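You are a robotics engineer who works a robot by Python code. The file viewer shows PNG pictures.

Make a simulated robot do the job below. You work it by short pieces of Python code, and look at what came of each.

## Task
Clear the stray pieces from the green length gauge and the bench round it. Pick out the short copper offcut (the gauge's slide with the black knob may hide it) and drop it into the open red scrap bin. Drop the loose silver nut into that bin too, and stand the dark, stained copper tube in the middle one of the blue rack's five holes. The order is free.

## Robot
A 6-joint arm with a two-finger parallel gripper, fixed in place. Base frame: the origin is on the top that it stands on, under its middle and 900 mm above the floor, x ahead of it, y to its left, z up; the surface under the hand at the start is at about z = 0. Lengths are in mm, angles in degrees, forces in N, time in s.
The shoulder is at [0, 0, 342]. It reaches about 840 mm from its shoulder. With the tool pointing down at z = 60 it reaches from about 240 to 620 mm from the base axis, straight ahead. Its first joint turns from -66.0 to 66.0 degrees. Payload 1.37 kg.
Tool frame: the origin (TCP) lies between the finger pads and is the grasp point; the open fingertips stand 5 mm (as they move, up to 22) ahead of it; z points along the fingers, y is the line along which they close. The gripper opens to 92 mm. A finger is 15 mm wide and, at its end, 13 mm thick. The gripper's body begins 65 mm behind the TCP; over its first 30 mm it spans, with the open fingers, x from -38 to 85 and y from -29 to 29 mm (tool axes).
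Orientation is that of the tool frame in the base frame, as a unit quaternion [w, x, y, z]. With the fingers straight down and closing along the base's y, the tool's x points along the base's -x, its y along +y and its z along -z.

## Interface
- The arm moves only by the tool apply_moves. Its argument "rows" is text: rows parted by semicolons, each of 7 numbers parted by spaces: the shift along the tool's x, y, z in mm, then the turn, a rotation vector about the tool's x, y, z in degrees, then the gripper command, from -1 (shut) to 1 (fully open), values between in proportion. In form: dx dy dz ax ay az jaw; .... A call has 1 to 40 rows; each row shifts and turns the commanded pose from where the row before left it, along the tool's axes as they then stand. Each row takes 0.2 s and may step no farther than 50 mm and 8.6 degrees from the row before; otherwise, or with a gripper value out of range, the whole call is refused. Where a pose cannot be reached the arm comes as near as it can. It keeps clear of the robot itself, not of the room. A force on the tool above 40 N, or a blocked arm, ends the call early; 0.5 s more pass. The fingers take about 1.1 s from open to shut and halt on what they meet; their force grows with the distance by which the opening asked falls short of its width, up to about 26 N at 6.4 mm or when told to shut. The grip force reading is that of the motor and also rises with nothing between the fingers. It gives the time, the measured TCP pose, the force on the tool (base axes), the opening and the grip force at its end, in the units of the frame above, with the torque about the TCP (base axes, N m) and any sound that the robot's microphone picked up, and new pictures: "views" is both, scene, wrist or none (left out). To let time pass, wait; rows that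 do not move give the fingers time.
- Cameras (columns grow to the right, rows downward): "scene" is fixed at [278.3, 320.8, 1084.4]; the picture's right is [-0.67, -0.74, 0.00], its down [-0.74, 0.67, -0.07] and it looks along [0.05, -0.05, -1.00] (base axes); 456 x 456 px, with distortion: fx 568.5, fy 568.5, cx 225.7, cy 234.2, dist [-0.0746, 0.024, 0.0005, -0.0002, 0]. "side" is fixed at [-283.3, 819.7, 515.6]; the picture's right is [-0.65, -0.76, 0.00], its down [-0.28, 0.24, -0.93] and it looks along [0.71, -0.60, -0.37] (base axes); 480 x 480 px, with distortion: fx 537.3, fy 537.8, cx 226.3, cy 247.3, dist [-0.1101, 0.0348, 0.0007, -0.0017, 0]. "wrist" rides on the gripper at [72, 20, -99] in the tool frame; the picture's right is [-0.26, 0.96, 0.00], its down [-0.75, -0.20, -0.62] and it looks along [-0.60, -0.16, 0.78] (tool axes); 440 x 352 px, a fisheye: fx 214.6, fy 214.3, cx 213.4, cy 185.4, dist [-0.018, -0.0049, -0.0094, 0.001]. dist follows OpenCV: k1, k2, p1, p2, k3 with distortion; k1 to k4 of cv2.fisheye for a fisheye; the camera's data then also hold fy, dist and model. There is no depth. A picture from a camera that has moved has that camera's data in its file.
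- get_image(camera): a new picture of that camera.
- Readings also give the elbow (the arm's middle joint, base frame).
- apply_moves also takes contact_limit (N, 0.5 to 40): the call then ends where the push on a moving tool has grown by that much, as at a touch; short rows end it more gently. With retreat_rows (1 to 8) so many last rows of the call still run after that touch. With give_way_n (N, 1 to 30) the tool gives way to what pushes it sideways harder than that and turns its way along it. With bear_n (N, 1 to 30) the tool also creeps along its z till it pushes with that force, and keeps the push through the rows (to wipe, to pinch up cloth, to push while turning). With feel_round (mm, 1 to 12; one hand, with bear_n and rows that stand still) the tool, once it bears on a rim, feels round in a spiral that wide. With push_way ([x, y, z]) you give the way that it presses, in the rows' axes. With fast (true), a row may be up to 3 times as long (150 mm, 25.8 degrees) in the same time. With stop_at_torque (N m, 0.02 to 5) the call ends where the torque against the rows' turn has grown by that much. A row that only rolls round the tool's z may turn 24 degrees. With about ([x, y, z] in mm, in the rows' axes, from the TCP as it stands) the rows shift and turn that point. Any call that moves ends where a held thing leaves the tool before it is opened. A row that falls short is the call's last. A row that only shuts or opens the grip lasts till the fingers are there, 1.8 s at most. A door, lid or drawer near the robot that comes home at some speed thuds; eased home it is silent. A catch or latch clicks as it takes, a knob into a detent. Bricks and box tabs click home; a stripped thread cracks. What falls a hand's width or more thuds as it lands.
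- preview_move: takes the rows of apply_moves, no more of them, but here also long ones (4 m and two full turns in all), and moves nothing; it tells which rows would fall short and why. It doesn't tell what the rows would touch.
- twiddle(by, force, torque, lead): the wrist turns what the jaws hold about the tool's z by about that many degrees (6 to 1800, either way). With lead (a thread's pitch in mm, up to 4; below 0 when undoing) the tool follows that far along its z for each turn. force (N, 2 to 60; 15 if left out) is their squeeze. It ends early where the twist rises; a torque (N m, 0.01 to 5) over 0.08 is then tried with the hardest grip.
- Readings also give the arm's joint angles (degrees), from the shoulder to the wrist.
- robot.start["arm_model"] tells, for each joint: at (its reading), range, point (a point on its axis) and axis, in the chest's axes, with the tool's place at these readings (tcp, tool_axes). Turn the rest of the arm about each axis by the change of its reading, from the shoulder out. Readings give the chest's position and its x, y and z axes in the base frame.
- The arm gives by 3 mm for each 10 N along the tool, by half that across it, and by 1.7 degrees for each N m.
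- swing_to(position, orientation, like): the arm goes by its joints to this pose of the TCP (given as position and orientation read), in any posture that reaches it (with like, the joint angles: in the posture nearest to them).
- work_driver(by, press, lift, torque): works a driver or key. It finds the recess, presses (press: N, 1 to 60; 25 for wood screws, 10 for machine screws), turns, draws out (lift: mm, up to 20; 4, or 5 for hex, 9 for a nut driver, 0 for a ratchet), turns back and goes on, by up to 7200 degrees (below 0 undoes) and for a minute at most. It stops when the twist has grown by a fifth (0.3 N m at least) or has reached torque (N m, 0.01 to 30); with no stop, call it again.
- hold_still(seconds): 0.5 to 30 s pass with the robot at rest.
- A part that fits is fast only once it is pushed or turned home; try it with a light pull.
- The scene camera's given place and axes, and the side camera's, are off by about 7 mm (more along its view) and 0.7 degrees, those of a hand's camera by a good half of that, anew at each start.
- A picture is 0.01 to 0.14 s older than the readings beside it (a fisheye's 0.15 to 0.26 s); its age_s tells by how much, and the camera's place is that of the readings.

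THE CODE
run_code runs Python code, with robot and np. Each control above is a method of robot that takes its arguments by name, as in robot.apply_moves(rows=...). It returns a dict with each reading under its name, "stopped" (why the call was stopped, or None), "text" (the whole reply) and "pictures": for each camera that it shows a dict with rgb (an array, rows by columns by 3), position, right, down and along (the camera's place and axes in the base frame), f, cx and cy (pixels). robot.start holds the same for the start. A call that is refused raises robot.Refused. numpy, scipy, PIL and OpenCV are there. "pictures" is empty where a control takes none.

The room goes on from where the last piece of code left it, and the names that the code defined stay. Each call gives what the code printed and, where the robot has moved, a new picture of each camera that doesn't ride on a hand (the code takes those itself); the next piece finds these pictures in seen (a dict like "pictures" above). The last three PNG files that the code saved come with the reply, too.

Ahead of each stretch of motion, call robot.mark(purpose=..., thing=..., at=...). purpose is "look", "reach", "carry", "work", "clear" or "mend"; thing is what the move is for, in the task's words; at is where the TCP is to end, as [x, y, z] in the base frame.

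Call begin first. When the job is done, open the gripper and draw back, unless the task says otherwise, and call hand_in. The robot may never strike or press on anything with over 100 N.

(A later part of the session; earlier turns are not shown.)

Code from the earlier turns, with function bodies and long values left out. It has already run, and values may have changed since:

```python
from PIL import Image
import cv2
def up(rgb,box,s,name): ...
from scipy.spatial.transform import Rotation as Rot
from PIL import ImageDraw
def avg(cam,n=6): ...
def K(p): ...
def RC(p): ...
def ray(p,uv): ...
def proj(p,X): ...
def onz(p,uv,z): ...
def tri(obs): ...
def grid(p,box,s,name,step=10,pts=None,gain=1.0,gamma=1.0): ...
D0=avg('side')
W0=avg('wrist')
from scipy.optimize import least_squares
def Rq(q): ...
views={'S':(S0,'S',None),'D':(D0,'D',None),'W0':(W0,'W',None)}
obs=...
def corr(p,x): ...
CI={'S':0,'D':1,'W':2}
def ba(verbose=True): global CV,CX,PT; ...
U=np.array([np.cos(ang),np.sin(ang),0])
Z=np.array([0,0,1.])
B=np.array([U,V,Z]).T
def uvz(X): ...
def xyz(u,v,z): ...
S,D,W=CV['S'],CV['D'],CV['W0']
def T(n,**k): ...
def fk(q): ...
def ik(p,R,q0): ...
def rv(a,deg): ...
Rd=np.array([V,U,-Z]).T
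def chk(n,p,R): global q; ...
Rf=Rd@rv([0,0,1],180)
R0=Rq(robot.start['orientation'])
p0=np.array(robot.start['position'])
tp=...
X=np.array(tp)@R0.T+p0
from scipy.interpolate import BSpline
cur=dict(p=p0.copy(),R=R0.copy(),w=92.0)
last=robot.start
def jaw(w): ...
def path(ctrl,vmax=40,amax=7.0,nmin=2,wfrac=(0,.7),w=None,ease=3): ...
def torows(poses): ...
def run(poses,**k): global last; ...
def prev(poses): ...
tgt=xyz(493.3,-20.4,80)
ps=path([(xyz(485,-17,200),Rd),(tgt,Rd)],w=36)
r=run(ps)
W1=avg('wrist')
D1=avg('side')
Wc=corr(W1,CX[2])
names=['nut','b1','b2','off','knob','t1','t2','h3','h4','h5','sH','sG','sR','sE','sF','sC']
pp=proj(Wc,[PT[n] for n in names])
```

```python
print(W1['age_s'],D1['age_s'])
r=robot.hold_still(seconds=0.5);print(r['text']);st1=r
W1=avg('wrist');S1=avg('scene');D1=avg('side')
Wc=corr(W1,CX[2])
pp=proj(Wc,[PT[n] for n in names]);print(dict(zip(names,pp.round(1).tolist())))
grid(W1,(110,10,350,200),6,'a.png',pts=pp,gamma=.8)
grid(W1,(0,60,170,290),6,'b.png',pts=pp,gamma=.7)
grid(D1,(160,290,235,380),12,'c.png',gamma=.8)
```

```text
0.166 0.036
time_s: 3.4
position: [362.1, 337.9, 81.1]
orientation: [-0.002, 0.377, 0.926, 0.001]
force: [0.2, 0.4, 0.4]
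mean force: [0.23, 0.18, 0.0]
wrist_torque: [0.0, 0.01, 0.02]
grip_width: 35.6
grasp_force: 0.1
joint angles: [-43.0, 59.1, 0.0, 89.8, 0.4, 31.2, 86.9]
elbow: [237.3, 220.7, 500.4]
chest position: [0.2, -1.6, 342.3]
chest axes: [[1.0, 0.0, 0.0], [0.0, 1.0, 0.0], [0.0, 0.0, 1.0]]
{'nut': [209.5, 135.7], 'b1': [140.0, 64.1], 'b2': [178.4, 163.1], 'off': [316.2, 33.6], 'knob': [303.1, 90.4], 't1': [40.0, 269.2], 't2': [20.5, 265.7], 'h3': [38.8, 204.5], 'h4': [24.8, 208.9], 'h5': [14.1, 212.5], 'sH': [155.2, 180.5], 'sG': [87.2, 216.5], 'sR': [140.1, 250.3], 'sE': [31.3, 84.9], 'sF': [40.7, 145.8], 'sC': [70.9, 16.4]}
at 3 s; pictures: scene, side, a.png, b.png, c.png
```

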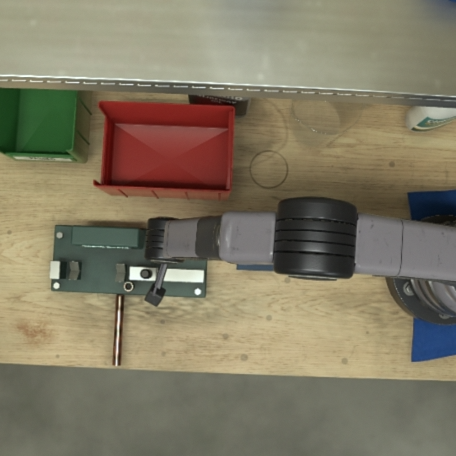

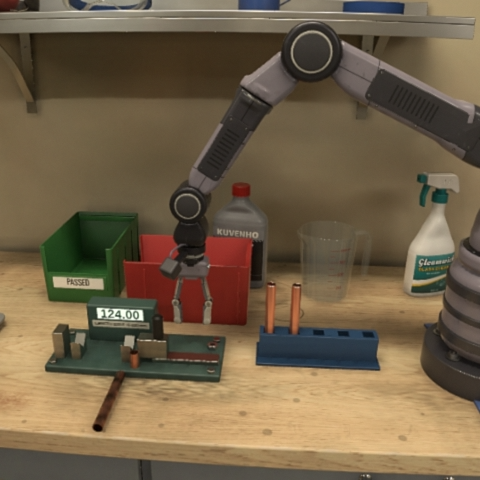

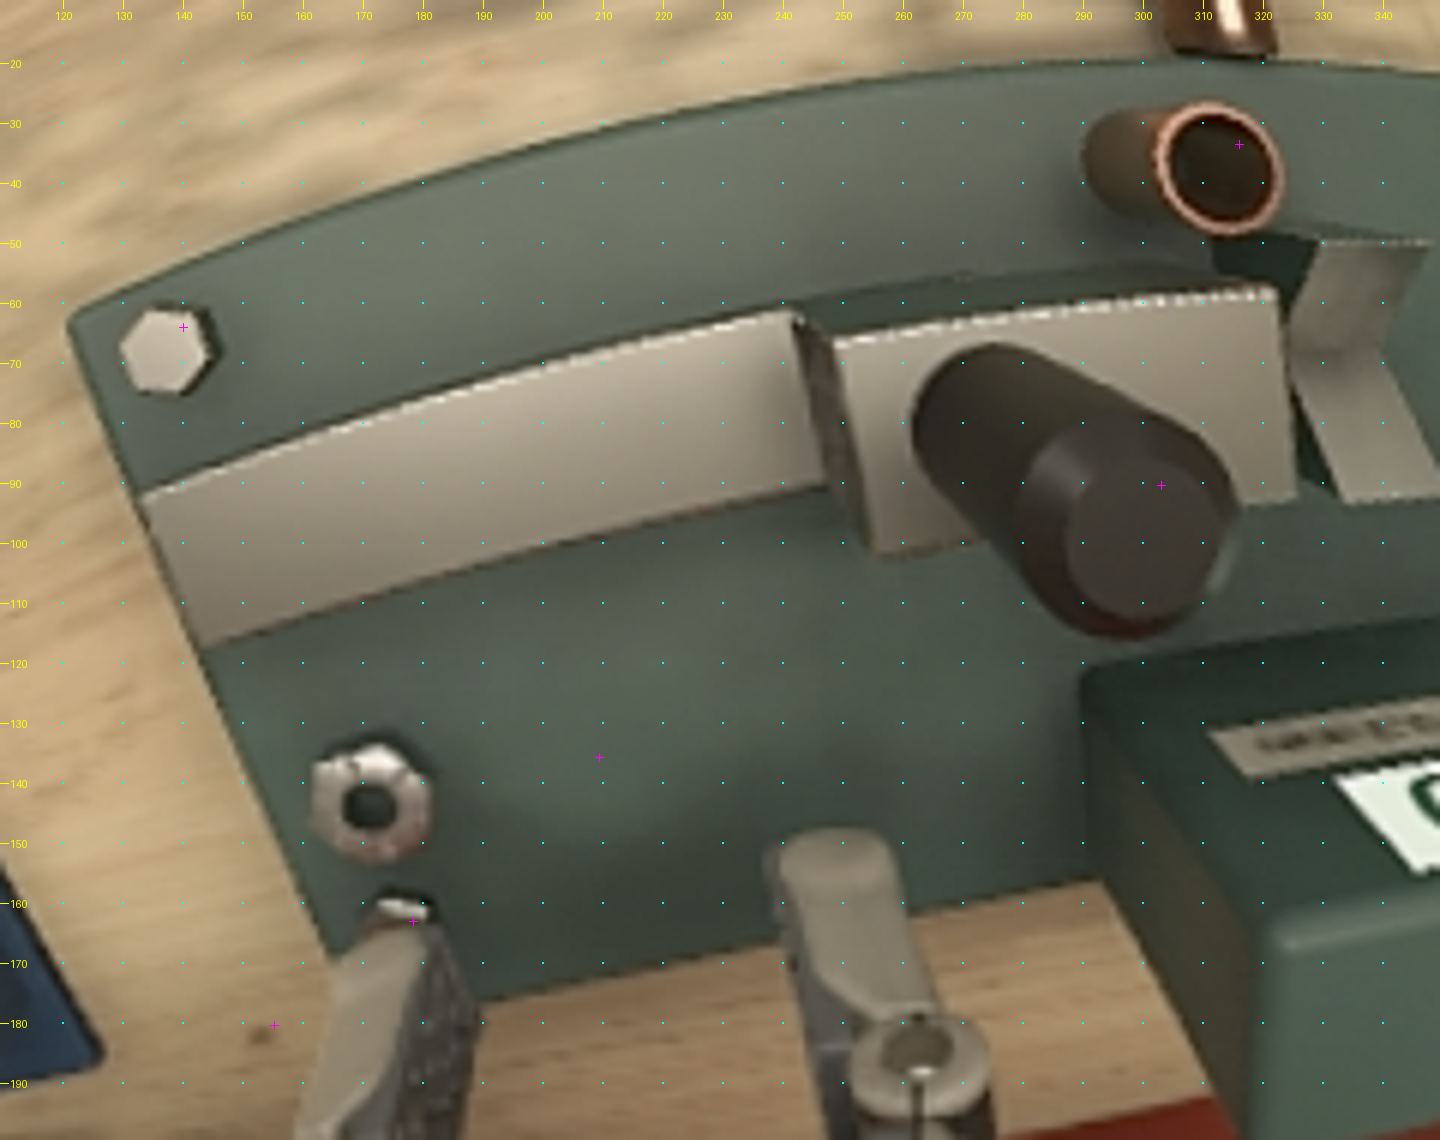

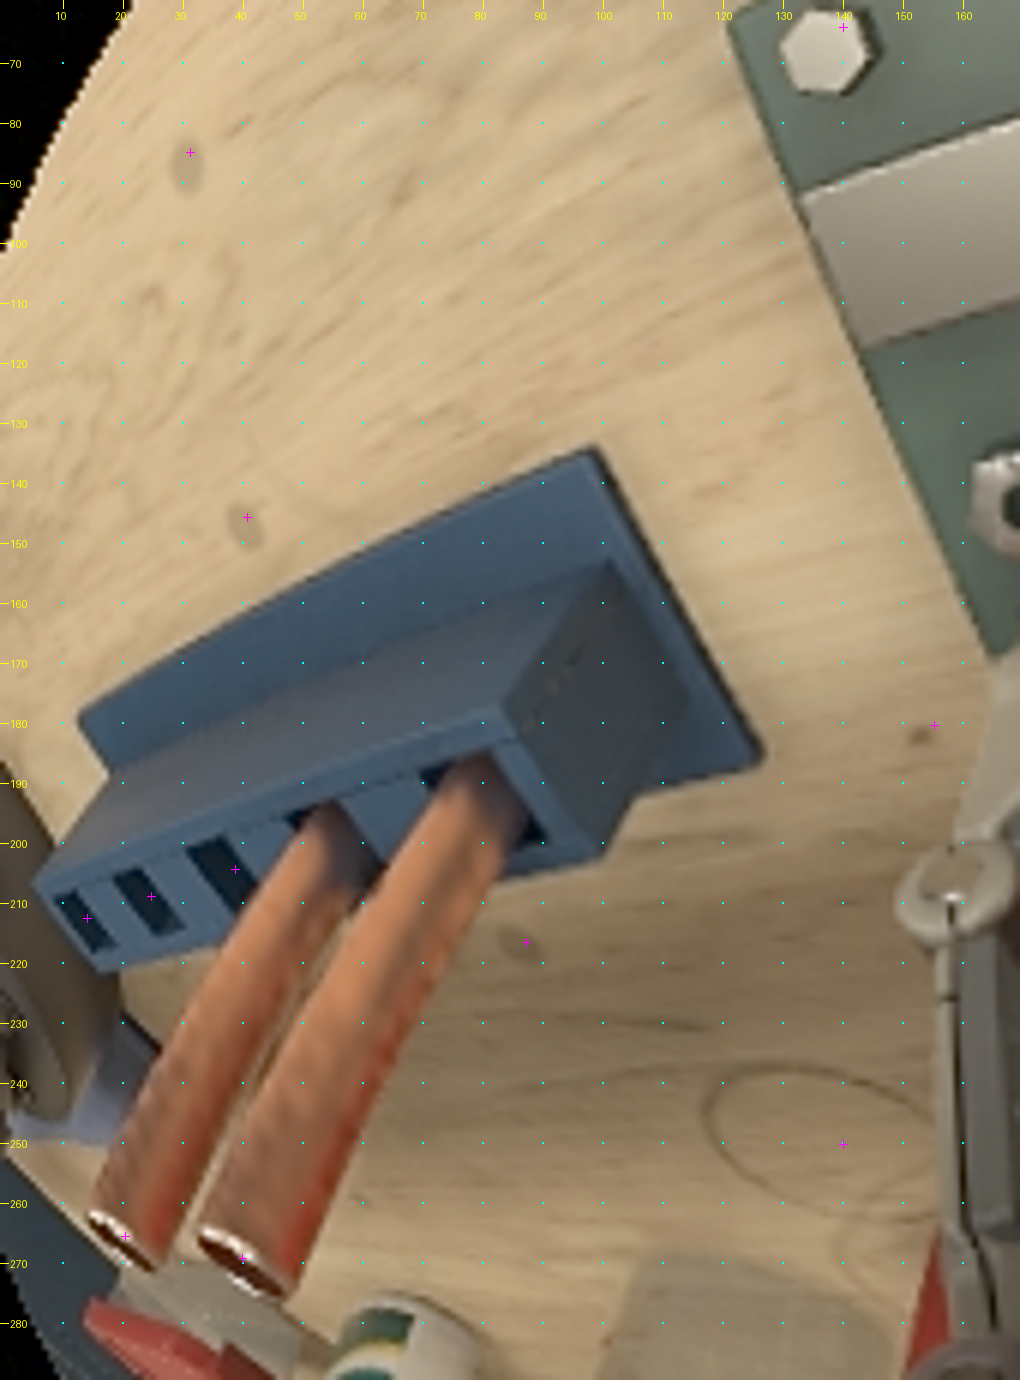

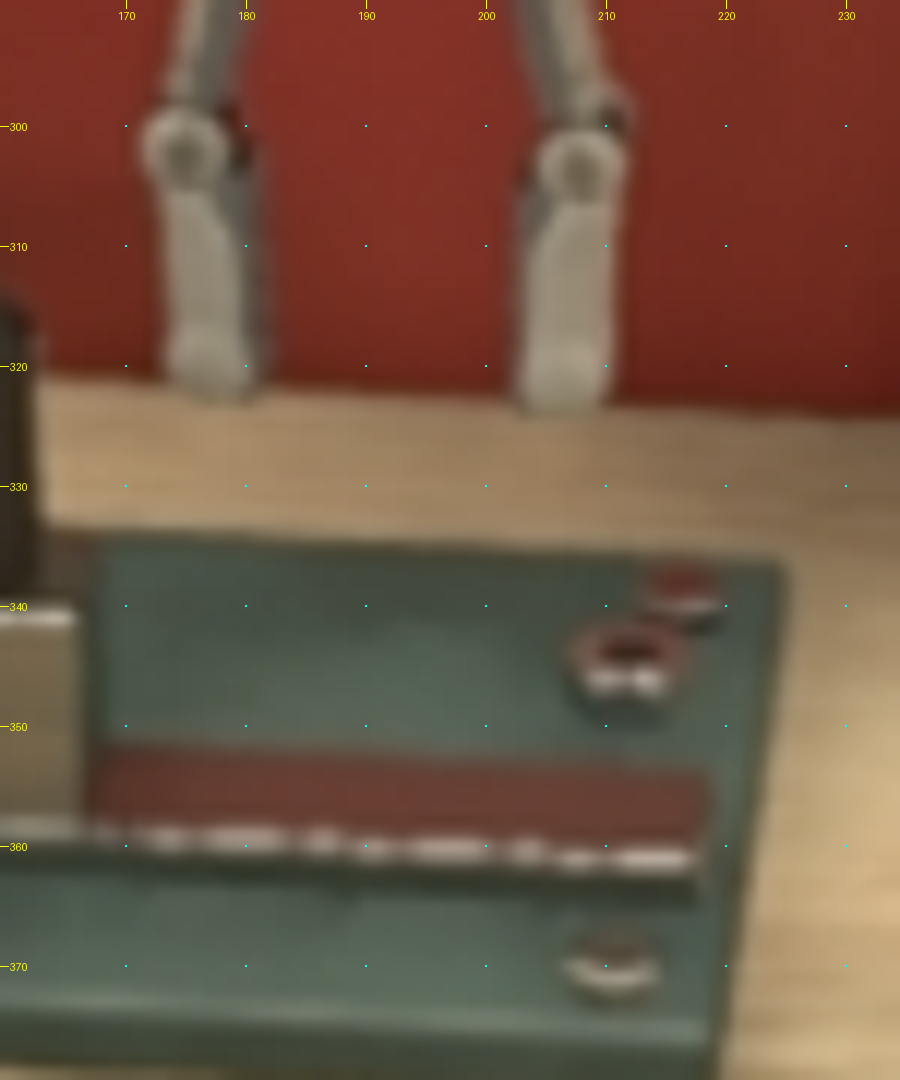

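```python
views['W1']=(W1,'W',None)
for n,uv in dict(b1=(136.9,68),off=(312.7,37.5),knob=(299.9,99),t1=(40.2,270),t2=(20.3,266.3),h3=(37.4,205.8),h4=(24.2,209.9),h5=(13.7,213.2),sH=(152.8,182),sG=(86.3,217),sE=(30.7,87.4),sF=(40.4,147.3)).items(): obs[n]['W1']=uv
obs['nut2']=dict(D=(212,343.6),W1=(171,143.8))
obs['slFL']=dict(S=(128.6,279.4),D=(136.3,339.5),W1=(322.3,57.3))
obs['slFR']=dict(S=(155.2,280.5),D=(166.3,341),W1=(248.3,66))
obs['slBL']=dict(S=(129.2,265.8),D=(139.8,332.2),W1=(326,92.3))
obs['vFL']=dict(S=(115,281.3),D=(119.8,345),W1=(348,49.6))
obs['vFR']=dict(S=(123.5,281.6),D=(129.5,345.8),W1=(329.5,49.6))
obs['railF']=dict(S=(202.7,282.3),D=(217.5,361.3),W0=(249,96.5),W1=(132.5,92))
obs['railB']=dict(S=(203.3,269.4),D=(219,354),W0=(243.3,104.3),W1=(143,117.8))
def pose(r): return np.array(r['position']),Rq(r['orientation'])
# knuckle observations: (state, view, +y uv, -y uv, index of opening)
KN=[(robot.start,'W0',(328.3,194.5),(109,234),0),(robot.start,'D',(258.7,111.5),(316,107),0),(st1,'W1',(262.3,184.3),(158,205.3),1),(st1,'D',(174.9,302.3),(207.8,303.3),1)]
def ba(verbose=True):
    global CX,PT,CV,KX
    names=list(obs);wv=[v for v in views if views[v][1]=='W'];nk=1+max(k[4] for k in KN)
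    X0=np.array([tri([(views[v][0],uv) for v,uv in obs[n].items()])[0] for n in names])
    n0=18;n1=n0+6*len(wv);n2=n1+1+2*nk
    def cams(x):
        c=x[:18].reshape(3,6);e=x[n0:n1].reshape(-1,6)
        return {v:corr(p,c[CI[k]]+(e[wv.index(v)] if k=='W' else 0)) for v,(p,k,_) in views.items()}
    def res(x):
        c=x[:18].reshape(3,6);X=x[n2:].reshape(-1,3);r=[];C=cams(x);k=x[n1:n2]
        for v,q in C.items():
            idx=[i for i,n in enumerate(names) if v in obs[n]]
            if idx: r.append(((proj(q,X[idx])-np.array([obs[names[i]][v] for i in idx]))/0.4).ravel())
        r.append(c[0]/[4,4,6,.5,.5,.5]);r.append(c[1]/[4,4,6,.5,.5,.5]);r.append(c[2]/[2.5,2.5,4,.3,.3,.3])
        r.append((x[n0:n1].reshape(-1,6)/[.4,.4,.4,.08,.08,.08]).ravel())
        r.append(np.array([(X[i,2]-X[0,2])/0.2 for i,n in enumerate(names) if n[0]=='s' and len(n)==2]+[X[0,2]/1.0,(k[0]-8.5)/1.0]))
        for st,v,a,b,j in KN:
            p,R=pose(st);Y=np.array([[k[0],k[1+2*j],k[2+2*j]],[k[0],-k[1+2*j],k[2+2*j]]])@R.T+p
            cam=corr(views[v][0],c[CI[views[v][1]]])
            r.append(((proj(cam,Y)-np.array([a,b]))/0.6).ravel())
        return np.concatenate(r)
    s=least_squares(res,np.r_[np.zeros(n1),8.5,[40,-20]*nk,X0.ravel()],loss='soft_l1',f_scale=2)
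    CX=s.x[:18].reshape(3,6);PT=dict(zip(names,s.x[n2:].reshape(-1,3)));CV=cams(s.x);KX=s.x[n1:n2]
    cov=np.sqrt(np.diag(np.linalg.inv(s.jac.T@s.jac)))
    print(CX.round(2),s.x[n0:n1].round(2),KX.round(1),'cost',s.cost,'knuckle res',s.fun[-4*len(KN):].round(1))
    if verbose:
        for i,n in enumerate(names): print(n,uvz(PT[n]),cov[n2+3*i:n2+3+3*i].round(1),{v:tuple((proj(CV[v],PT[n])[0]-uv).round(1).tolist()) for v,uv in obs[n].items()})
ba()
S,D=CV['S'],CV['D']
def ortho(cam,u0,u1,v0,v1,z,s,name,gamma=.8,step=10):
    uu,vv=np.meshgrid(np.arange(u1,u0,-1/s),np.arange(v0,v1,1/s))
    X=np.c_[uu.ravel(),vv.ravel(),np.full(uu.size,z)]@B.T
    m=proj(cam,X).reshape(*uu.shape,2).astype(np.float32)
    im=cv2.remap(cam['rgb'],m[...,0],m[...,1],cv2.INTER_CUBIC)
    im=Image.fromarray((255*(im/255.)**gamma).astype(np.uint8));d=ImageDraw.Draw(im)
    for u in range(int(u0//step+1)*step,int(u1),step):
        d.text(((u1-u)*s-8,2),str(u),fill=(255,255,0))
        for v in range(int(v0//step+1)*step,int(v1),step):
            x,y=(u1-u)*s,(v-v0)*s;d.rectangle([x-1,y-1,x+1,y+1],fill=(0,255,255));d.text((2,y-5),str(v),fill=(255,255,0))
    im.save(name)
ortho(CV['W1'],435,495,-50,15,21.5,14,'a.png')
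ortho(CV['W1'],530,630,0,80,42,11,'b.png')
p,R=pose(st1)
def ontool(cam,uv,st,axis,val):
    p,R=pose(st);o=R.T@(cam['position']-p);d=R.T@ray(cam,uv);return (o+d*(val-o[axis])/d[axis]).round(1)
print([ontool(D,uv,st1,0,7.5) for uv in [(181.3,323),(202.8,324),(173.3,319),(210.7,320)]])
print([ontool(corr(W1,CX[2]),uv,st1,0,7.5) for uv in [(237.3,151),(181,164)]])
print([ontool(corr(W0,CX[2]),uv,robot.start,0,7.5) for uv in [(288.5,154),(139,187.5)]])
```

```text
[[-1.14  1.3   5.2   0.19  1.14  0.17]
 [ 3.5   0.62 -1.32  0.27  0.07 -0.52]
 [-0.55 -1.8  -5.6  -0.3   0.03 -0.12]] [-0.21  0.05 -0.11 -0.   -0.1   0.08 -0.06 -0.21  0.08 -0.    0.07 -0.06] [  7.9  55.4 -38.1  27.7 -20. ] cost 45.87831881582368 knuckle res [ 0.5 -0.7  0.9  0.6  0.9  0.9  0.4 -1.3 -0.4  0.3 -0.4  0.1 -0.1  0.1  0.1  0.7]
sA [520.1 113.3   0.1] [1.  1.  0.9] {'S': (-0.0, -0.2), 'D': (-0.0, 0.1), 'W0': (0.1, -0.1)}
sB [515.9 173.4   0.1] [1.1 1.  1. ] {'S': (0.0, -0.0), 'D': (-0.0, 0.0)}
sC [400.9 136.5   0.1] [1. 1. 1.] {'S': (-0.0, -0.2), 'D': (0.0, 0.2), 'W0': (0.0, 0.0)}
sD [364.5 174.3   0.1] [1.1 1.1 1. ] {'S': (0.0, 0.1), 'D': (-0.1, -0.1), 'W0': (-0.1, -0.1)}
sE [320.2  98.4   0.1] [1. 1. 1.] {'D': (0.1, -0.2), 'W0': (-0.1, 0.0), 'W1': (0.0, -0.1)}
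sF [287.8  26.5   0.1] [1. 1. 1.] {'D': (-0.0, -0.0), 'W0': (0.1, -0.0), 'W1': (-0.1, 0.1)}
sG [284.8 -96.1   0.1] [1.1 1.1 1. ] {'S': (0.1, 0.1), 'W0': (0.2, 0.0), 'W1': (-0.0, 0.1)}
sH [415.7 -64.1   0.1] [0.9 0.9 1. ] {'S': (0.3, 0.1), 'W0': (0.2, -0.3), 'W1': (0.2, 0.2)}
sI [715.2 186.4   0.1] [1.4 1.2 1. ] {'S': (-0.1, -0.1), 'D': (0.1, 0.1)}
sJ [174.2 175.1   0.1] [1.2 1.4 1. ] {'S': (-0.1, -0.1), 'D': (0.1, 0.0)}
sR [ 329.6 -184.9    0.1] [1.2 1.1 1. ] {'S': (0.1, 0.1), 'W0': (0.0, 0.2)}
b1 [455.7  54.3  19. ] [0.9 0.8 1.2] {'S': (0.2, 0.0), 'D': (0.2, -0.2), 'W0': (0.1, -0.1), 'W1': (0.2, -0.1)}
b2 [455.4 -39.8  19.3] [1.  1.  1.5] {'S': (0.2, -0.2), 'D': (-0.1, -0.0), 'W0': (0.2, -0.1)}
b3 [719.7  54.   18.2] [1.4 1.1 1.4] {'S': (-0.1, 0.0), 'D': (0.1, 0.0)}
b4 [719.1 -40.6  18.5] [1.4 1.2 1.6] {'S': (0.0, -0.0), 'D': (-0.0, -0.0)}
nut [490.4 -19.6  22.4] [1.  0.9 1.4] {'S': (0.3, -0.1), 'D': (-0.1, 0.0), 'W0': (0.2, -0.0)}
off [581.4  49.6  40.8] [1.  0.9 1.3] {'S': (0.2, 0.1), 'D': (0.2, 0.1), 'W0': (-0.4, -0.3), 'W1': (0.3, -0.0)}
knob [546.3  24.5  94.1] [0.9 0.8 1.3] {'S': (-0.0, -0.4), 'D': (-0.4, -0.3), 'W0': (0.1, 0.6), 'W1': (-0.2, -0.2)}
t1 [364.3 -24.3 136.8] [0.9 0.8 1.1] {'S': (0.3, -0.3), 'D': (-0.1, 0.2), 'W0': (0.3, -0.1), 'W1': (-0.1, 0.1)}
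t2 [322.3 -24.7 136.4] [0.9 0.8 1.1] {'S': (0.2, 0.1), 'D': (-0.1, 0.1), 'W0': (0.0, 0.0), 'W1': (0.1, 0.1)}
h3 [279.7 -24.2  50.1] [1.  1.  1.2] {'D': (0.1, -0.2), 'W0': (0.0, -0.1), 'S': (0.0, 0.3), 'W1': (0.3, 0.0)}
h4 [237.7 -24.2  49.6] [1.  1.  1.2] {'D': (0.0, -0.1), 'W0': (-0.0, 0.0), 'S': (0.0, 0.1), 'W1': (0.1, -0.0)}
h5 [195.4 -24.2  49.4] [1.1 1.1 1.2] {'D': (-0.1, -0.0), 'W0': (-0.2, 0.0), 'S': (-0.0, 0.1), 'W1': (0.1, -0.0)}
tend [601.4 197.4   8.9] [1.2 1.1 1.3] {'S': (0.1, -0.2), 'D': (-0.1, -0.0), 'W0': (0.1, -0.2)}
r1 [ 405.1 -121.9  123.6] [1.1 1.  1.5] {'S': (-0.7, 0.1), 'D': (1.4, 0.1), 'W0': (0.1, 0.3)}
r2 [ 404.2 -265.7  124.9] [1.3 1.2 1.8] {'S': (0.0, -0.1), 'D': (-0.4, -0.3), 'W0': (-0.3, -0.6)}
r3 [ 637.1 -265.1  125.1] [1.5 1.3 1.8] {'S': (-0.3, 0.3), 'D': (0.1, 0.2), 'W0': (-0.5, 0.4)}
r4 [ 637.9 -128.   122.9] [1.4 1.1 1.6] {'S': (-0.2, 0.6), 'D': (0.0, 0.2), 'W0': (-1.1, 1.5)}
nut2 [460.5 -15.2  23.1] [0.9 1.  1.4] {'D': (-0.0, 0.0), 'W1': (-0.0, 0.0)}
slFL [578.7  37.1  56. ] [1.  0.9 1.3] {'S': (0.0, -0.1), 'D': (0.2, 0.1), 'W1': (0.1, -0.0)}
slFR [531.2  36.9  56.3] [0.9 0.8 1.3] {'S': (-0.1, -0.2), 'D': (-1.0, -0.1), 'W1': (-0.3, 0.0)}
slBL [578.9  13.4  56. ] [1.  0.9 1.3] {'S': (0.0, 0.3), 'D': (-0.2, 0.0), 'W1': (-0.1, 0.1)}
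vFL [605.4  41.3  46.9] [1.  0.9 1.3] {'S': (-0.5, -0.2), 'D': (0.3, -0.0), 'W1': (-0.0, -0.1)}
vFR [589.9  41.1  46.4] [1.  0.9 1.3] {'S': (-0.3, -0.3), 'D': (0.0, -0.2), 'W1': (-0.1, -0.1)}
railF [446.5  37.4  22.8] [0.9 0.8 1.2] {'S': (-0.0, 0.0), 'D': (-0.2, -0.0), 'W0': (-0.1, -0.3), 'W1': (0.0, 0.1)}
railB [446.1  13.8  21.8] [0.9 0.9 1.2] {'S': (0.2, 0.2), 'D': (-0.1, -0.1), 'W0': (-0.3, 0.0), 'W1': (0.1, -0.1)}
[array([ 7.5, 17.7, 18.9]), array([  7.5, -18.9,  19. ]), array([ 7.5, 31.2, 11.8]), array([  7.5, -32.4,  10.6])]
[array([ 7.5, 18.6, 17.2]), array([  7.5, -19.1,  17.1])]
[array([ 7.5, 46.8, -0.2]), array([  7.5, -46.8,  -0.7])]
at 3 s; pictures: a.png, b.png
```

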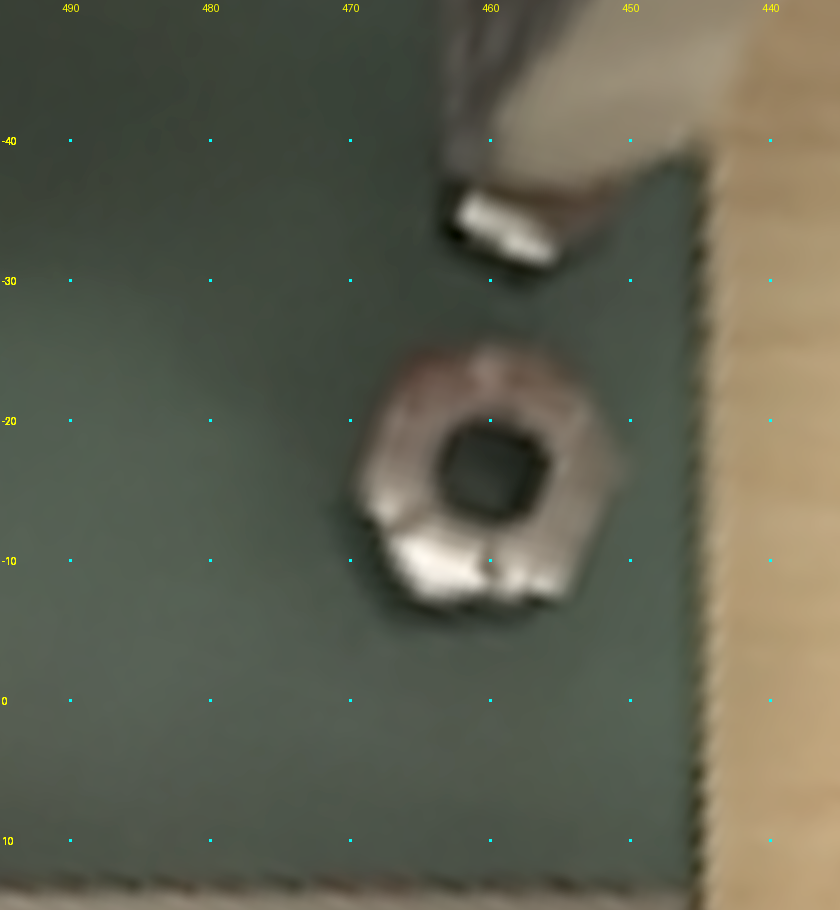

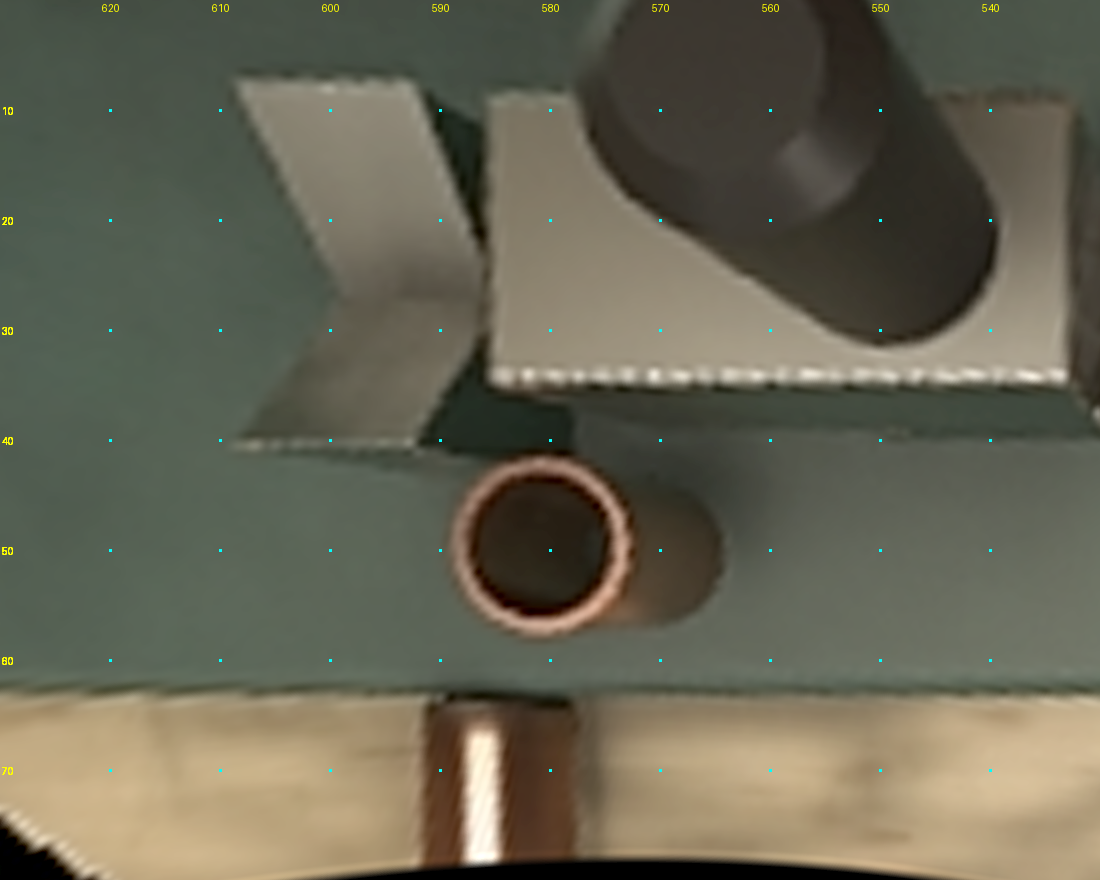

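```python
Rn=rv(Z,-26)@Rd
robot.mark(purpose='reach',thing='loose silver nut',at=xyz(460.3,-15.7,35.5).round(1).tolist())
r=run(path([(xyz(460,-15.7,70),Rn),(xyz(460,-15.7,46),Rn)],w=32,ease=2))
W2=avg('wrist',3);st2=r;Wc=corr(W2,CX[2])
p,R=pose(r)
pp=proj(Wc,[PT['nut2'],PT['b1'],PT['b2'],p+R[:,2]*(p[2]-23)])
grid(W2,(110,60,300,230),6,'a.png',pts=pp,gamma=.8)
```

```text
6 rows; stopped: None | uvz [461.9 -16.6  46. ] err [ 1.9 -0.9  0. ] rot err [ 0.15 -0.21 -0.03]
time_s: 5.1
position: [336.1, 317.3, 46.0]
orientation: [-0.001, 0.578, 0.816, 0.002]
force: [-0.9, -0.7, 0.4]
wrist_torque: [0.0, 0.01, 0.0]
grip_width: 32.9
grasp_force: 0.1
joint angles: [-43.3, 60.8, 0.0, 97.3, 0.5, 21.7, 113.4]
elbow: [239.3, 227.8, 492.6]
joints allow a turn about the tool's z of: [60.0, -280.0]
chest position: [0.2, -1.6, 342.3]
chest axes: [[1.0, 0.0, 0.0], [0.0, 1.0, 0.0], [0.0, 0.0, 1.0]]
at 5 s; pictures: scene, side, a.png
```

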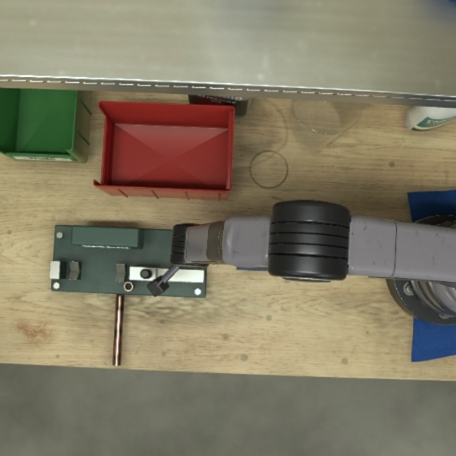

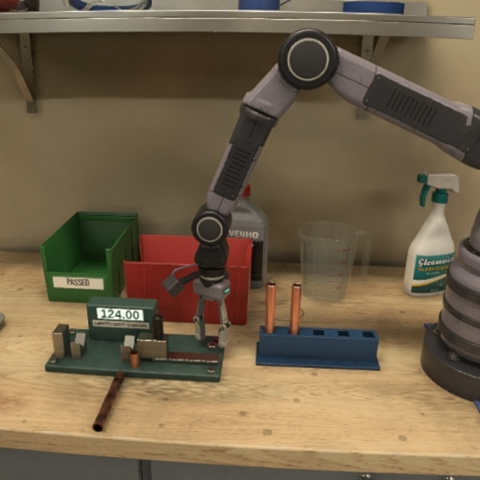

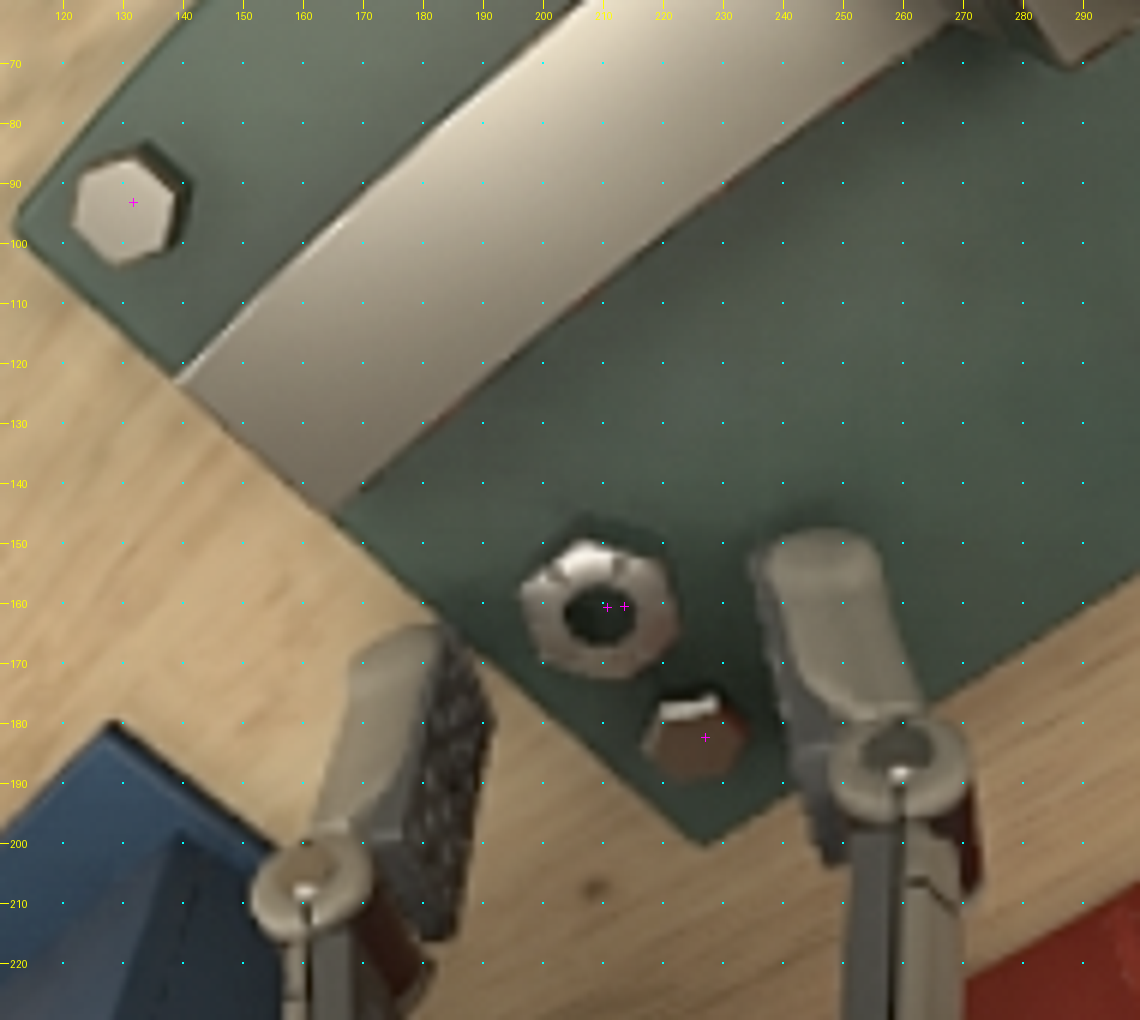

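```python
r=run(path([(xyz(458.2,-14.9,35.8),Rn)],vmax=5,ease=0),contact_limit=4)
if not r['stopped']:
    r=run([(cur['p'],cur['R'],4)])
W3=avg('wrist',3);D3=avg('side',4)
grid(W3,(130,100,300,230),6,'a.png',gamma=.8)
grid(D3,(180,305,245,365),14,'b.png',gamma=.8)
```

```text
3 rows; stopped: None | uvz [460.4 -14.1  37.1] err [2.2 0.8 1.3] rot err [ 0.15 -0.21  0.06]
time_s: 6.0
position: [333.3, 318.0, 37.1]
orientation: [-0.001, 0.577, 0.816, 0.002]
force: [0.6, -0.4, 0.9]
wrist_torque: [0.01, -0.01, 0.02]
grip_width: 32.9
grasp_force: 0.0
joint angles: [-43.5, 62.0, 0.0, 97.1, 0.5, 20.7, 113.5]
elbow: [239.9, 228.0, 483.4]
joints allow a turn about the tool's z of: [60.0, -280.0]
chest position: [0.2, -1.6, 342.3]
chest axes: [[1.0, 0.0, 0.0], [0.0, 1.0, 0.0], [0.0, 0.0, 1.0]]
1 rows; stopped: None | uvz [460.5 -14.2  37.1] err [2.3 0.7 1.3] rot err [ 0.15 -0.21  0.06]
time_s: 7.0
position: [333.4, 318.0, 37.1]
orientation: [-0.001, 0.577, 0.816, 0.002]
force: [-0.5, 0.7, -0.8]
mean force: [0.09, 0.07, 0.14]
wrist_torque: [0.01, -0.03, 0.01]
grip_width: 16.5
grasp_force: 26.1
joint angles: [-43.5, 62.0, 0.0, 97.1, 0.5, 20.7, 113.5]
elbow: [239.9, 228.0, 483.4]
joints allow a turn about the tool's z of: [60.0, -280.0]
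chest position: [0.2, -1.6, 342.3]
chest axes: [[1.0, 0.0, 0.0], [0.0, 1.0, 0.0], [0.0, 0.0, 1.0]]
at 7 s; pictures: scene, side, a.png, b.png
```

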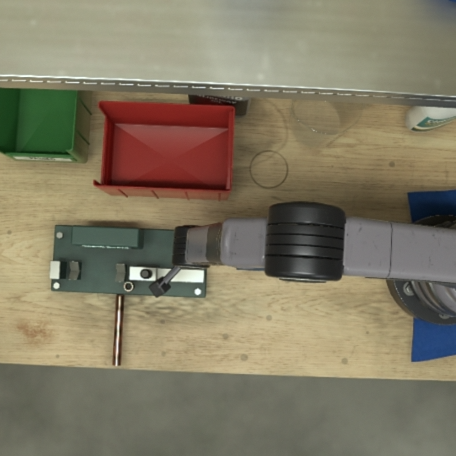

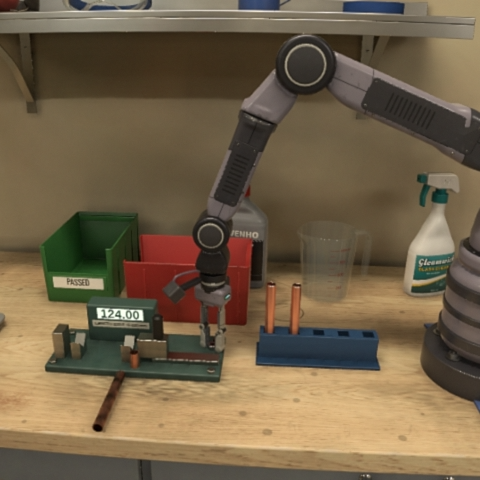

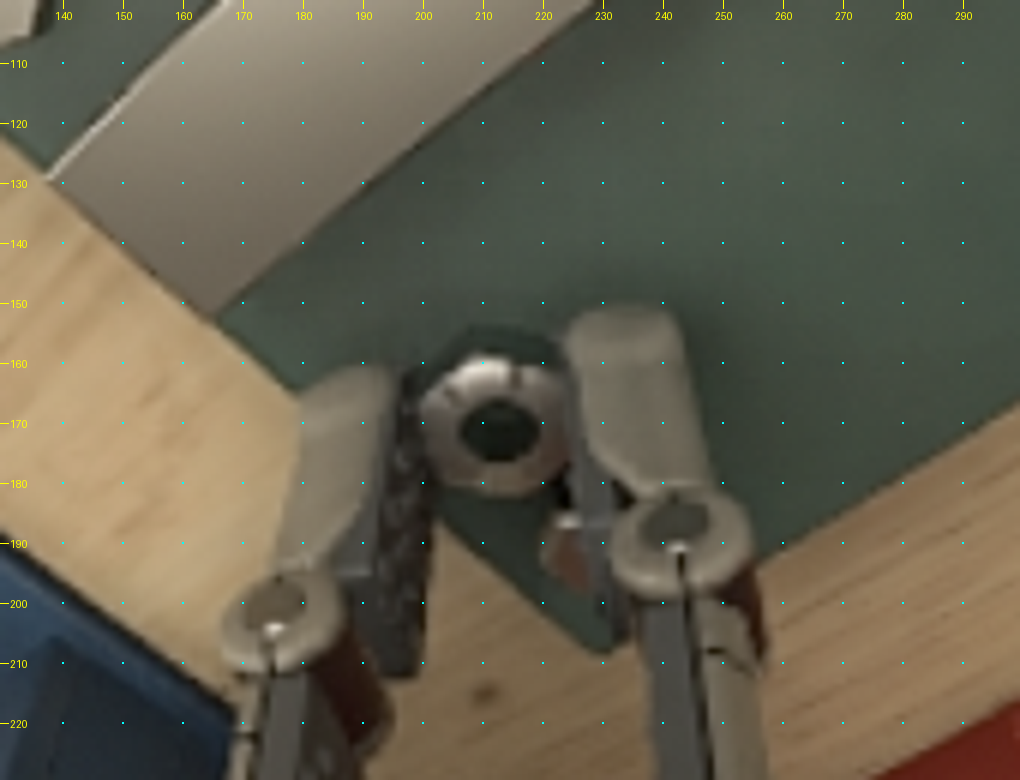

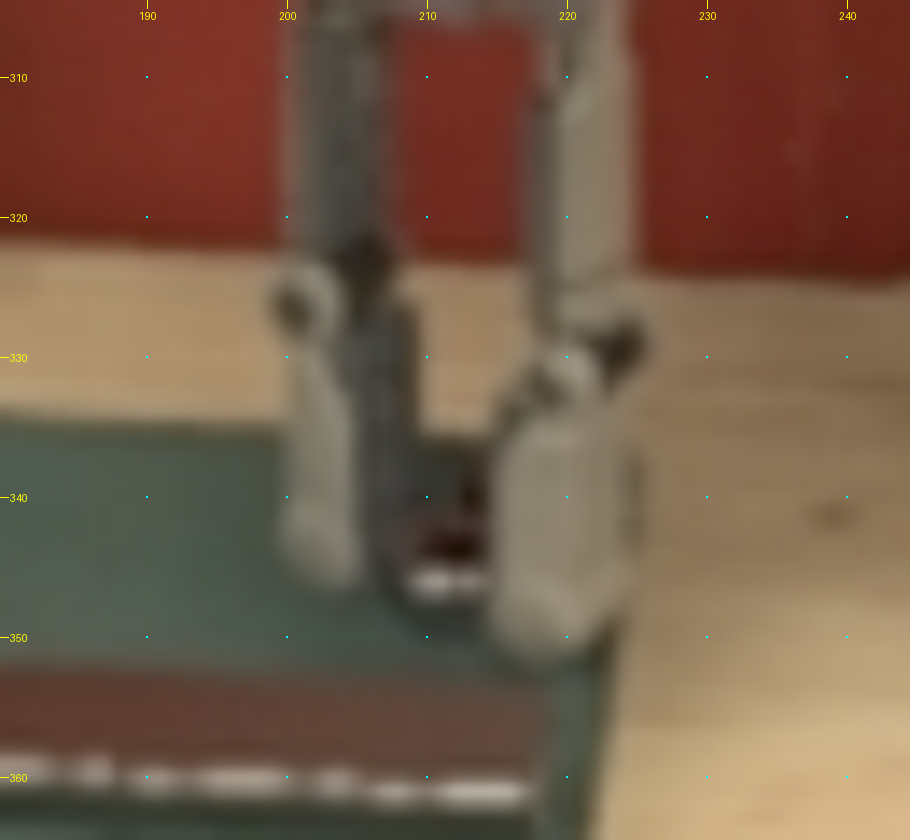

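```python
def show(ps):
    q=np.array(last['joint angles'])
    for p,R,w in ps:
        q,e=ik(p,R,q);pts=fk(q)[2];print(uvz(p),round(w),q.round(0),round(e,1),'elbow',uvz(pts[3]))
Rb=rv(Z,-10)@Rd
ps=path([(xyz(460,-15,150),rv(Z,-24)@Rd),(xyz(530,-110,180),Rb),(xyz(565,-182,165),Rb),(xyz(565,-182,72),Rb)],ease=2.5)
show(ps);prev(ps)
robot.mark(purpose='carry',thing='loose silver nut',at=xyz(565,-182,72).round(1).tolist())
r=run(ps,views='wrist')
grid(r['pictures']['wrist'],(0,0,440,352),2,'a.png',step=40,gamma=.8)
```

```text
[458.4 -15.   44.9] 4 [-44.  61.   0.  98.  -0.  21. 114.] 0.0 elbow [326.9 -11.1 489.8]
[459.6 -16.1  69. ] 4 [-44.  58.   0.  99.  -0.  24. 113.] 0.0 elbow [317.9 -11.6 508.3]
[464.  -21.3 106.2] 4 [-43.  53.   0.  99.  -0.  28. 111.] 0.0 elbow [303.4 -14.4 533.5]
[473.7 -33.9 140.4] 4 [-41.  50.   0.  96.  -0.  34. 108.] 0.0 elbow [291.4 -21.4 550.9]
[491.4 -57.6 163.1] 4 [-39.  49.   0.  91.  -0.  40. 101.] 0.0 elbow [288.4 -34.4 553.4]
[512.8 -87.6 171.5] 4 [-36.  51.   0.  83.  -0.  45.  94.] 0.0 elbow [294.2 -50.9 541.9]
[ 533.  -119.3  175. ] 4 [-33.  55.   0.  75.  -0.  51.  88.] 0.0 elbow [301.8 -68.2 524.5]
[ 550.6 -152.3  170.4] 4 [-30.  59.   0.  66.  -0.  55.  85.] 0.0 elbow [310.8 -86.7 500.1]
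[ 560.9 -173.5  142.2] 4 [-28.  65.   0.  59.  -0.  56.  83.] 0.0 elbow [ 321.2 -100.1  468.1]
[ 564.3 -180.6  105.3] 4 [-28.  70.   0.  56.  -0.  54.  82.] 0.0 elbow [ 329.3 -106.1  438.7]
[ 565.  -181.9   81.1] 4 [-28.  73.   0.  55.  -0.  53.  82.] 0.0 elbow [ 333.4 -108.   420.6]
[ 565. -182.   72.] 4 [-28.  74.   0.  54.  -0.  52.  82.] 0.0 elbow [ 334.8 -108.5  413.8]
every row is in reach
12 rows; stopped: None | uvz [ 566.6 -181.2   72.6] err [1.6 0.8 0.6] rot err [ 0.03 -0.11  0.18]
time_s: 9.8
position: [526.8, 276.3, 72.6]
orientation: [0.0, 0.457, 0.889, 0.001]
force: [0.1, -0.3, 0.3]
wrist_torque: [-0.03, 0.0, -0.01]
grip_width: 16.5
grasp_force: 26.4
joint angles: [-27.6, 73.6, 0.0, 53.9, 0.1, 52.4, 81.9]
elbow: [311.2, 162.5, 412.4]
joints allow a turn about the tool's z of: [90.0, -250.0]
chest position: [0.2, -1.6, 342.3]
chest axes: [[1.0, 0.0, 0.0], [0.0, 1.0, 0.0], [0.0, 0.0, 1.0]]
at 10 s; pictures: scene, side, a.png
```

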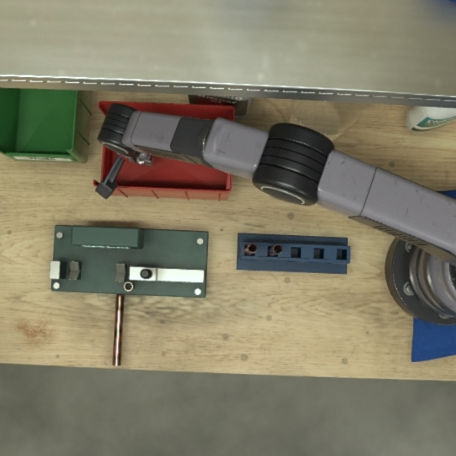

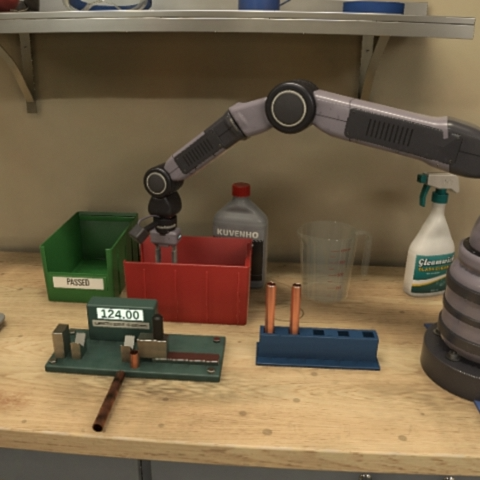

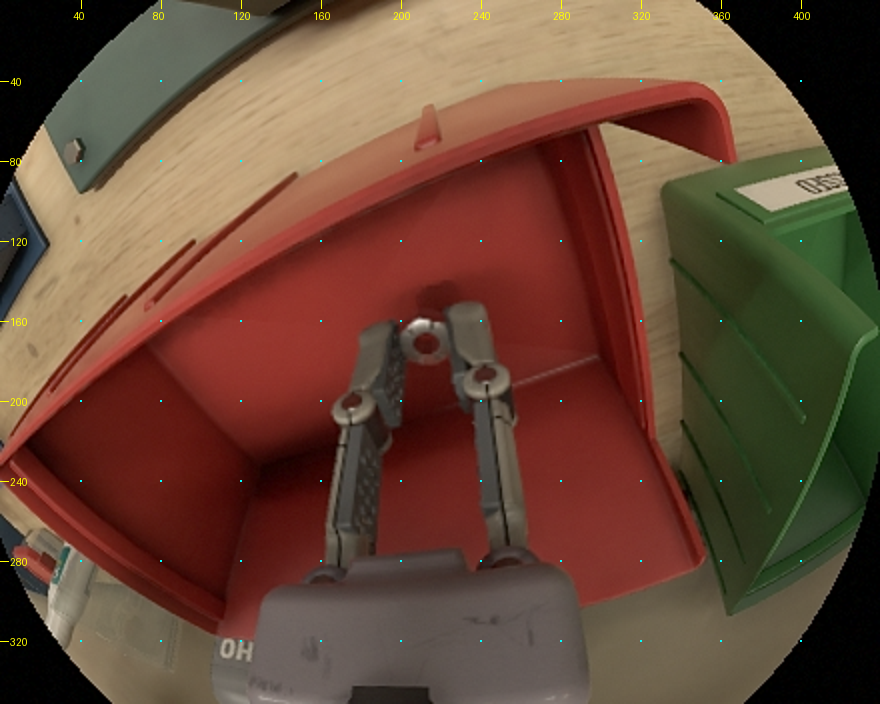

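```python
S4=avg('scene')
cur['p']=cur['p']+xyz(1.8,0.2,0.7)
robot.mark(purpose='clear',thing='loose silver nut',at=cur['p'].round(1).tolist())
r=run([(cur['p'],cur['R'],29)],views='wrist')
grid(r['pictures']['wrist'],(0,0,440,352),2,'b.png',step=40,gamma=.8)
Ro=rv(Z,7)@Rd
robot.mark(purpose='reach',thing='short copper offcut',at=xyz(580.9,52.1,45).round(1).tolist())
ps=path([(xyz(567,-182,165),Rb),(xyz(572,-95,182),Rd),(xyz(581,52,160),Ro),(xyz(580.9,52.1,84),Ro)],ease=2.5)
show(ps)
r=run(ps)
W5=avg('wrist');D5=avg('side');st5=r;Wc=corr(W5,CX[2]);p,R=pose(r)
nm=['off','knob','slFL','slFR','vFL','vFR','b1','b3','sA','tend']
pp=proj(Wc,[PT[n] for n in nm]+[p+R[:,2]*(p[2]-41)]);print(dict(zip(nm,pp.round(1).tolist())))
grid(W5,(0,0,440,352),3,'a.png',pts=pp,gamma=.8,step=20)
grid(W5,(150,70,300,220),8,'c.png',pts=pp,gamma=.8)
```

```text
1 rows; stopped: None | uvz [ 566.6 -181.2   72.8] err [-0.2  0.6  0.1] rot err [ 0.03 -0.11  0.18]
time_s: 10.6
position: [526.8, 276.3, 72.8]
orientation: [0.0, 0.457, 0.889, 0.001]
force: [-0.5, 0.1, 0.0]
mean force: [0.08, 0.33, -0.15]
wrist_torque: [0.0, 0.03, 0.02]
grip_width: 28.5
grasp_force: 0.1
joint angles: [-27.6, 73.6, 0.0, 53.9, 0.1, 52.4, 81.9]
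elbow: [311.2, 162.5, 412.4]
joints allow a turn about the tool's z of: [90.0, -250.0]
chest position: [0.2, -1.6, 342.3]
chest axes: [[1.0, 0.0, 0.0], [0.0, 1.0, 0.0], [0.0, 0.0, 1.0]]
[ 566.8 -181.7   81.6] 29 [-28.  73.   0.  54.  -0.  53.  82.] 0.0 elbow [ 333.9 -107.7  418.9]
[ 567.  -180.2  105.4] 29 [-28.  70.   0.  55.  -0.  55.  82.] 0.0 elbow [ 330.2 -105.7  435.9]
[ 567.5 -172.1  141.6] 29 [-29.  66.   0.  57.  -0.  58.  82.] 0.0 elbow [324.2 -99.  460.9]
[ 568.9 -149.2  169.8] 29 [-31.  62.   0.  59.  -0.  59.  82.] 0.0 elbow [319.8 -84.6 482.2]
[ 571.  -112.9  176.7] 29 [-34.  60.   0.  61.  -0.  58.  81.] 0.0 elbow [319.9 -63.9 492.3]
[573.2 -75.8 176.7] 29 [-38.  60.   0.  63.  -0.  58.  82.] 0.0 elbow [321.4 -43.1 496.3]
[575.4 -38.8 173.4] 29 [-42.  60.   0.  63.  -0.  57.  84.] 0.0 elbow [323.6 -22.4 495.9]
[577.7  -2.3 166.6] 29 [-45.  61.   0.  63.  -0.  56.  85.] 0.0 elbow [326.4  -1.9 491.4]
[579.6  29.5 148.2] 29 [-48.  63.   0.  62.  -0.  55.  87.] 0.0 elbow [331.5  16.3 478.3]
[580.7  47.9 116.4] 29 [-50.  67.   0.  61.  -0.  53.  88.] 0.0 elbow [338.9  27.4 456.5]
[580.9  51.8  92.9] 29 [-51.  69.   0.  60.  -0.  51.  88.] 0.0 elbow [343.7  30.1 440.2]
[580.9  52.1  84. ] 29 [-51.  70.   0.  59.  -0.  50.  88.] 0.0 elbow [345.4  30.5 433.9]
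12 rows; stopped: None | uvz [580.5  53.1  85.4] err [-0.4  1.   1.4] rot err [-0.   -0.26  0.03]
time_s: 13.5
position: [369.7, 450.7, 85.4]
orientation: [0.001, 0.322, 0.947, 0.002]
force: [0.5, -0.7, 1.0]
wrist_torque: [-0.01, 0.0, 0.0]
grip_width: 28.5
grasp_force: 0.1
joint angles: [-50.6, 70.0, 0.0, 60.1, -0.1, 49.8, 88.2]
elbow: [219.2, 268.6, 433.8]
joints allow a turn about the tool's z of: [80.0, -260.0]
chest position: [0.2, -1.6, 342.3]
chest axes: [[1.0, 0.0, 0.0], [0.0, 1.0, 0.0], [0.0, 0.0, 1.0]]
{'off': [215.1, 149.5], 'knob': [169.6, 227.6], 'slFL': [213.9, 174.3], 'slFR': [154.3, 181.7], 'vFL': [247.5, 159.0], 'vFR': [227.5, 161.1], 'b1': [90.8, 154.3], 'b3': [355.2, 123.0], 'sA': [135.7, 76.6], 'tend': [214.0, -30.0]}
at 14 s; pictures: scene, side, b.png, a.png, c.png
```

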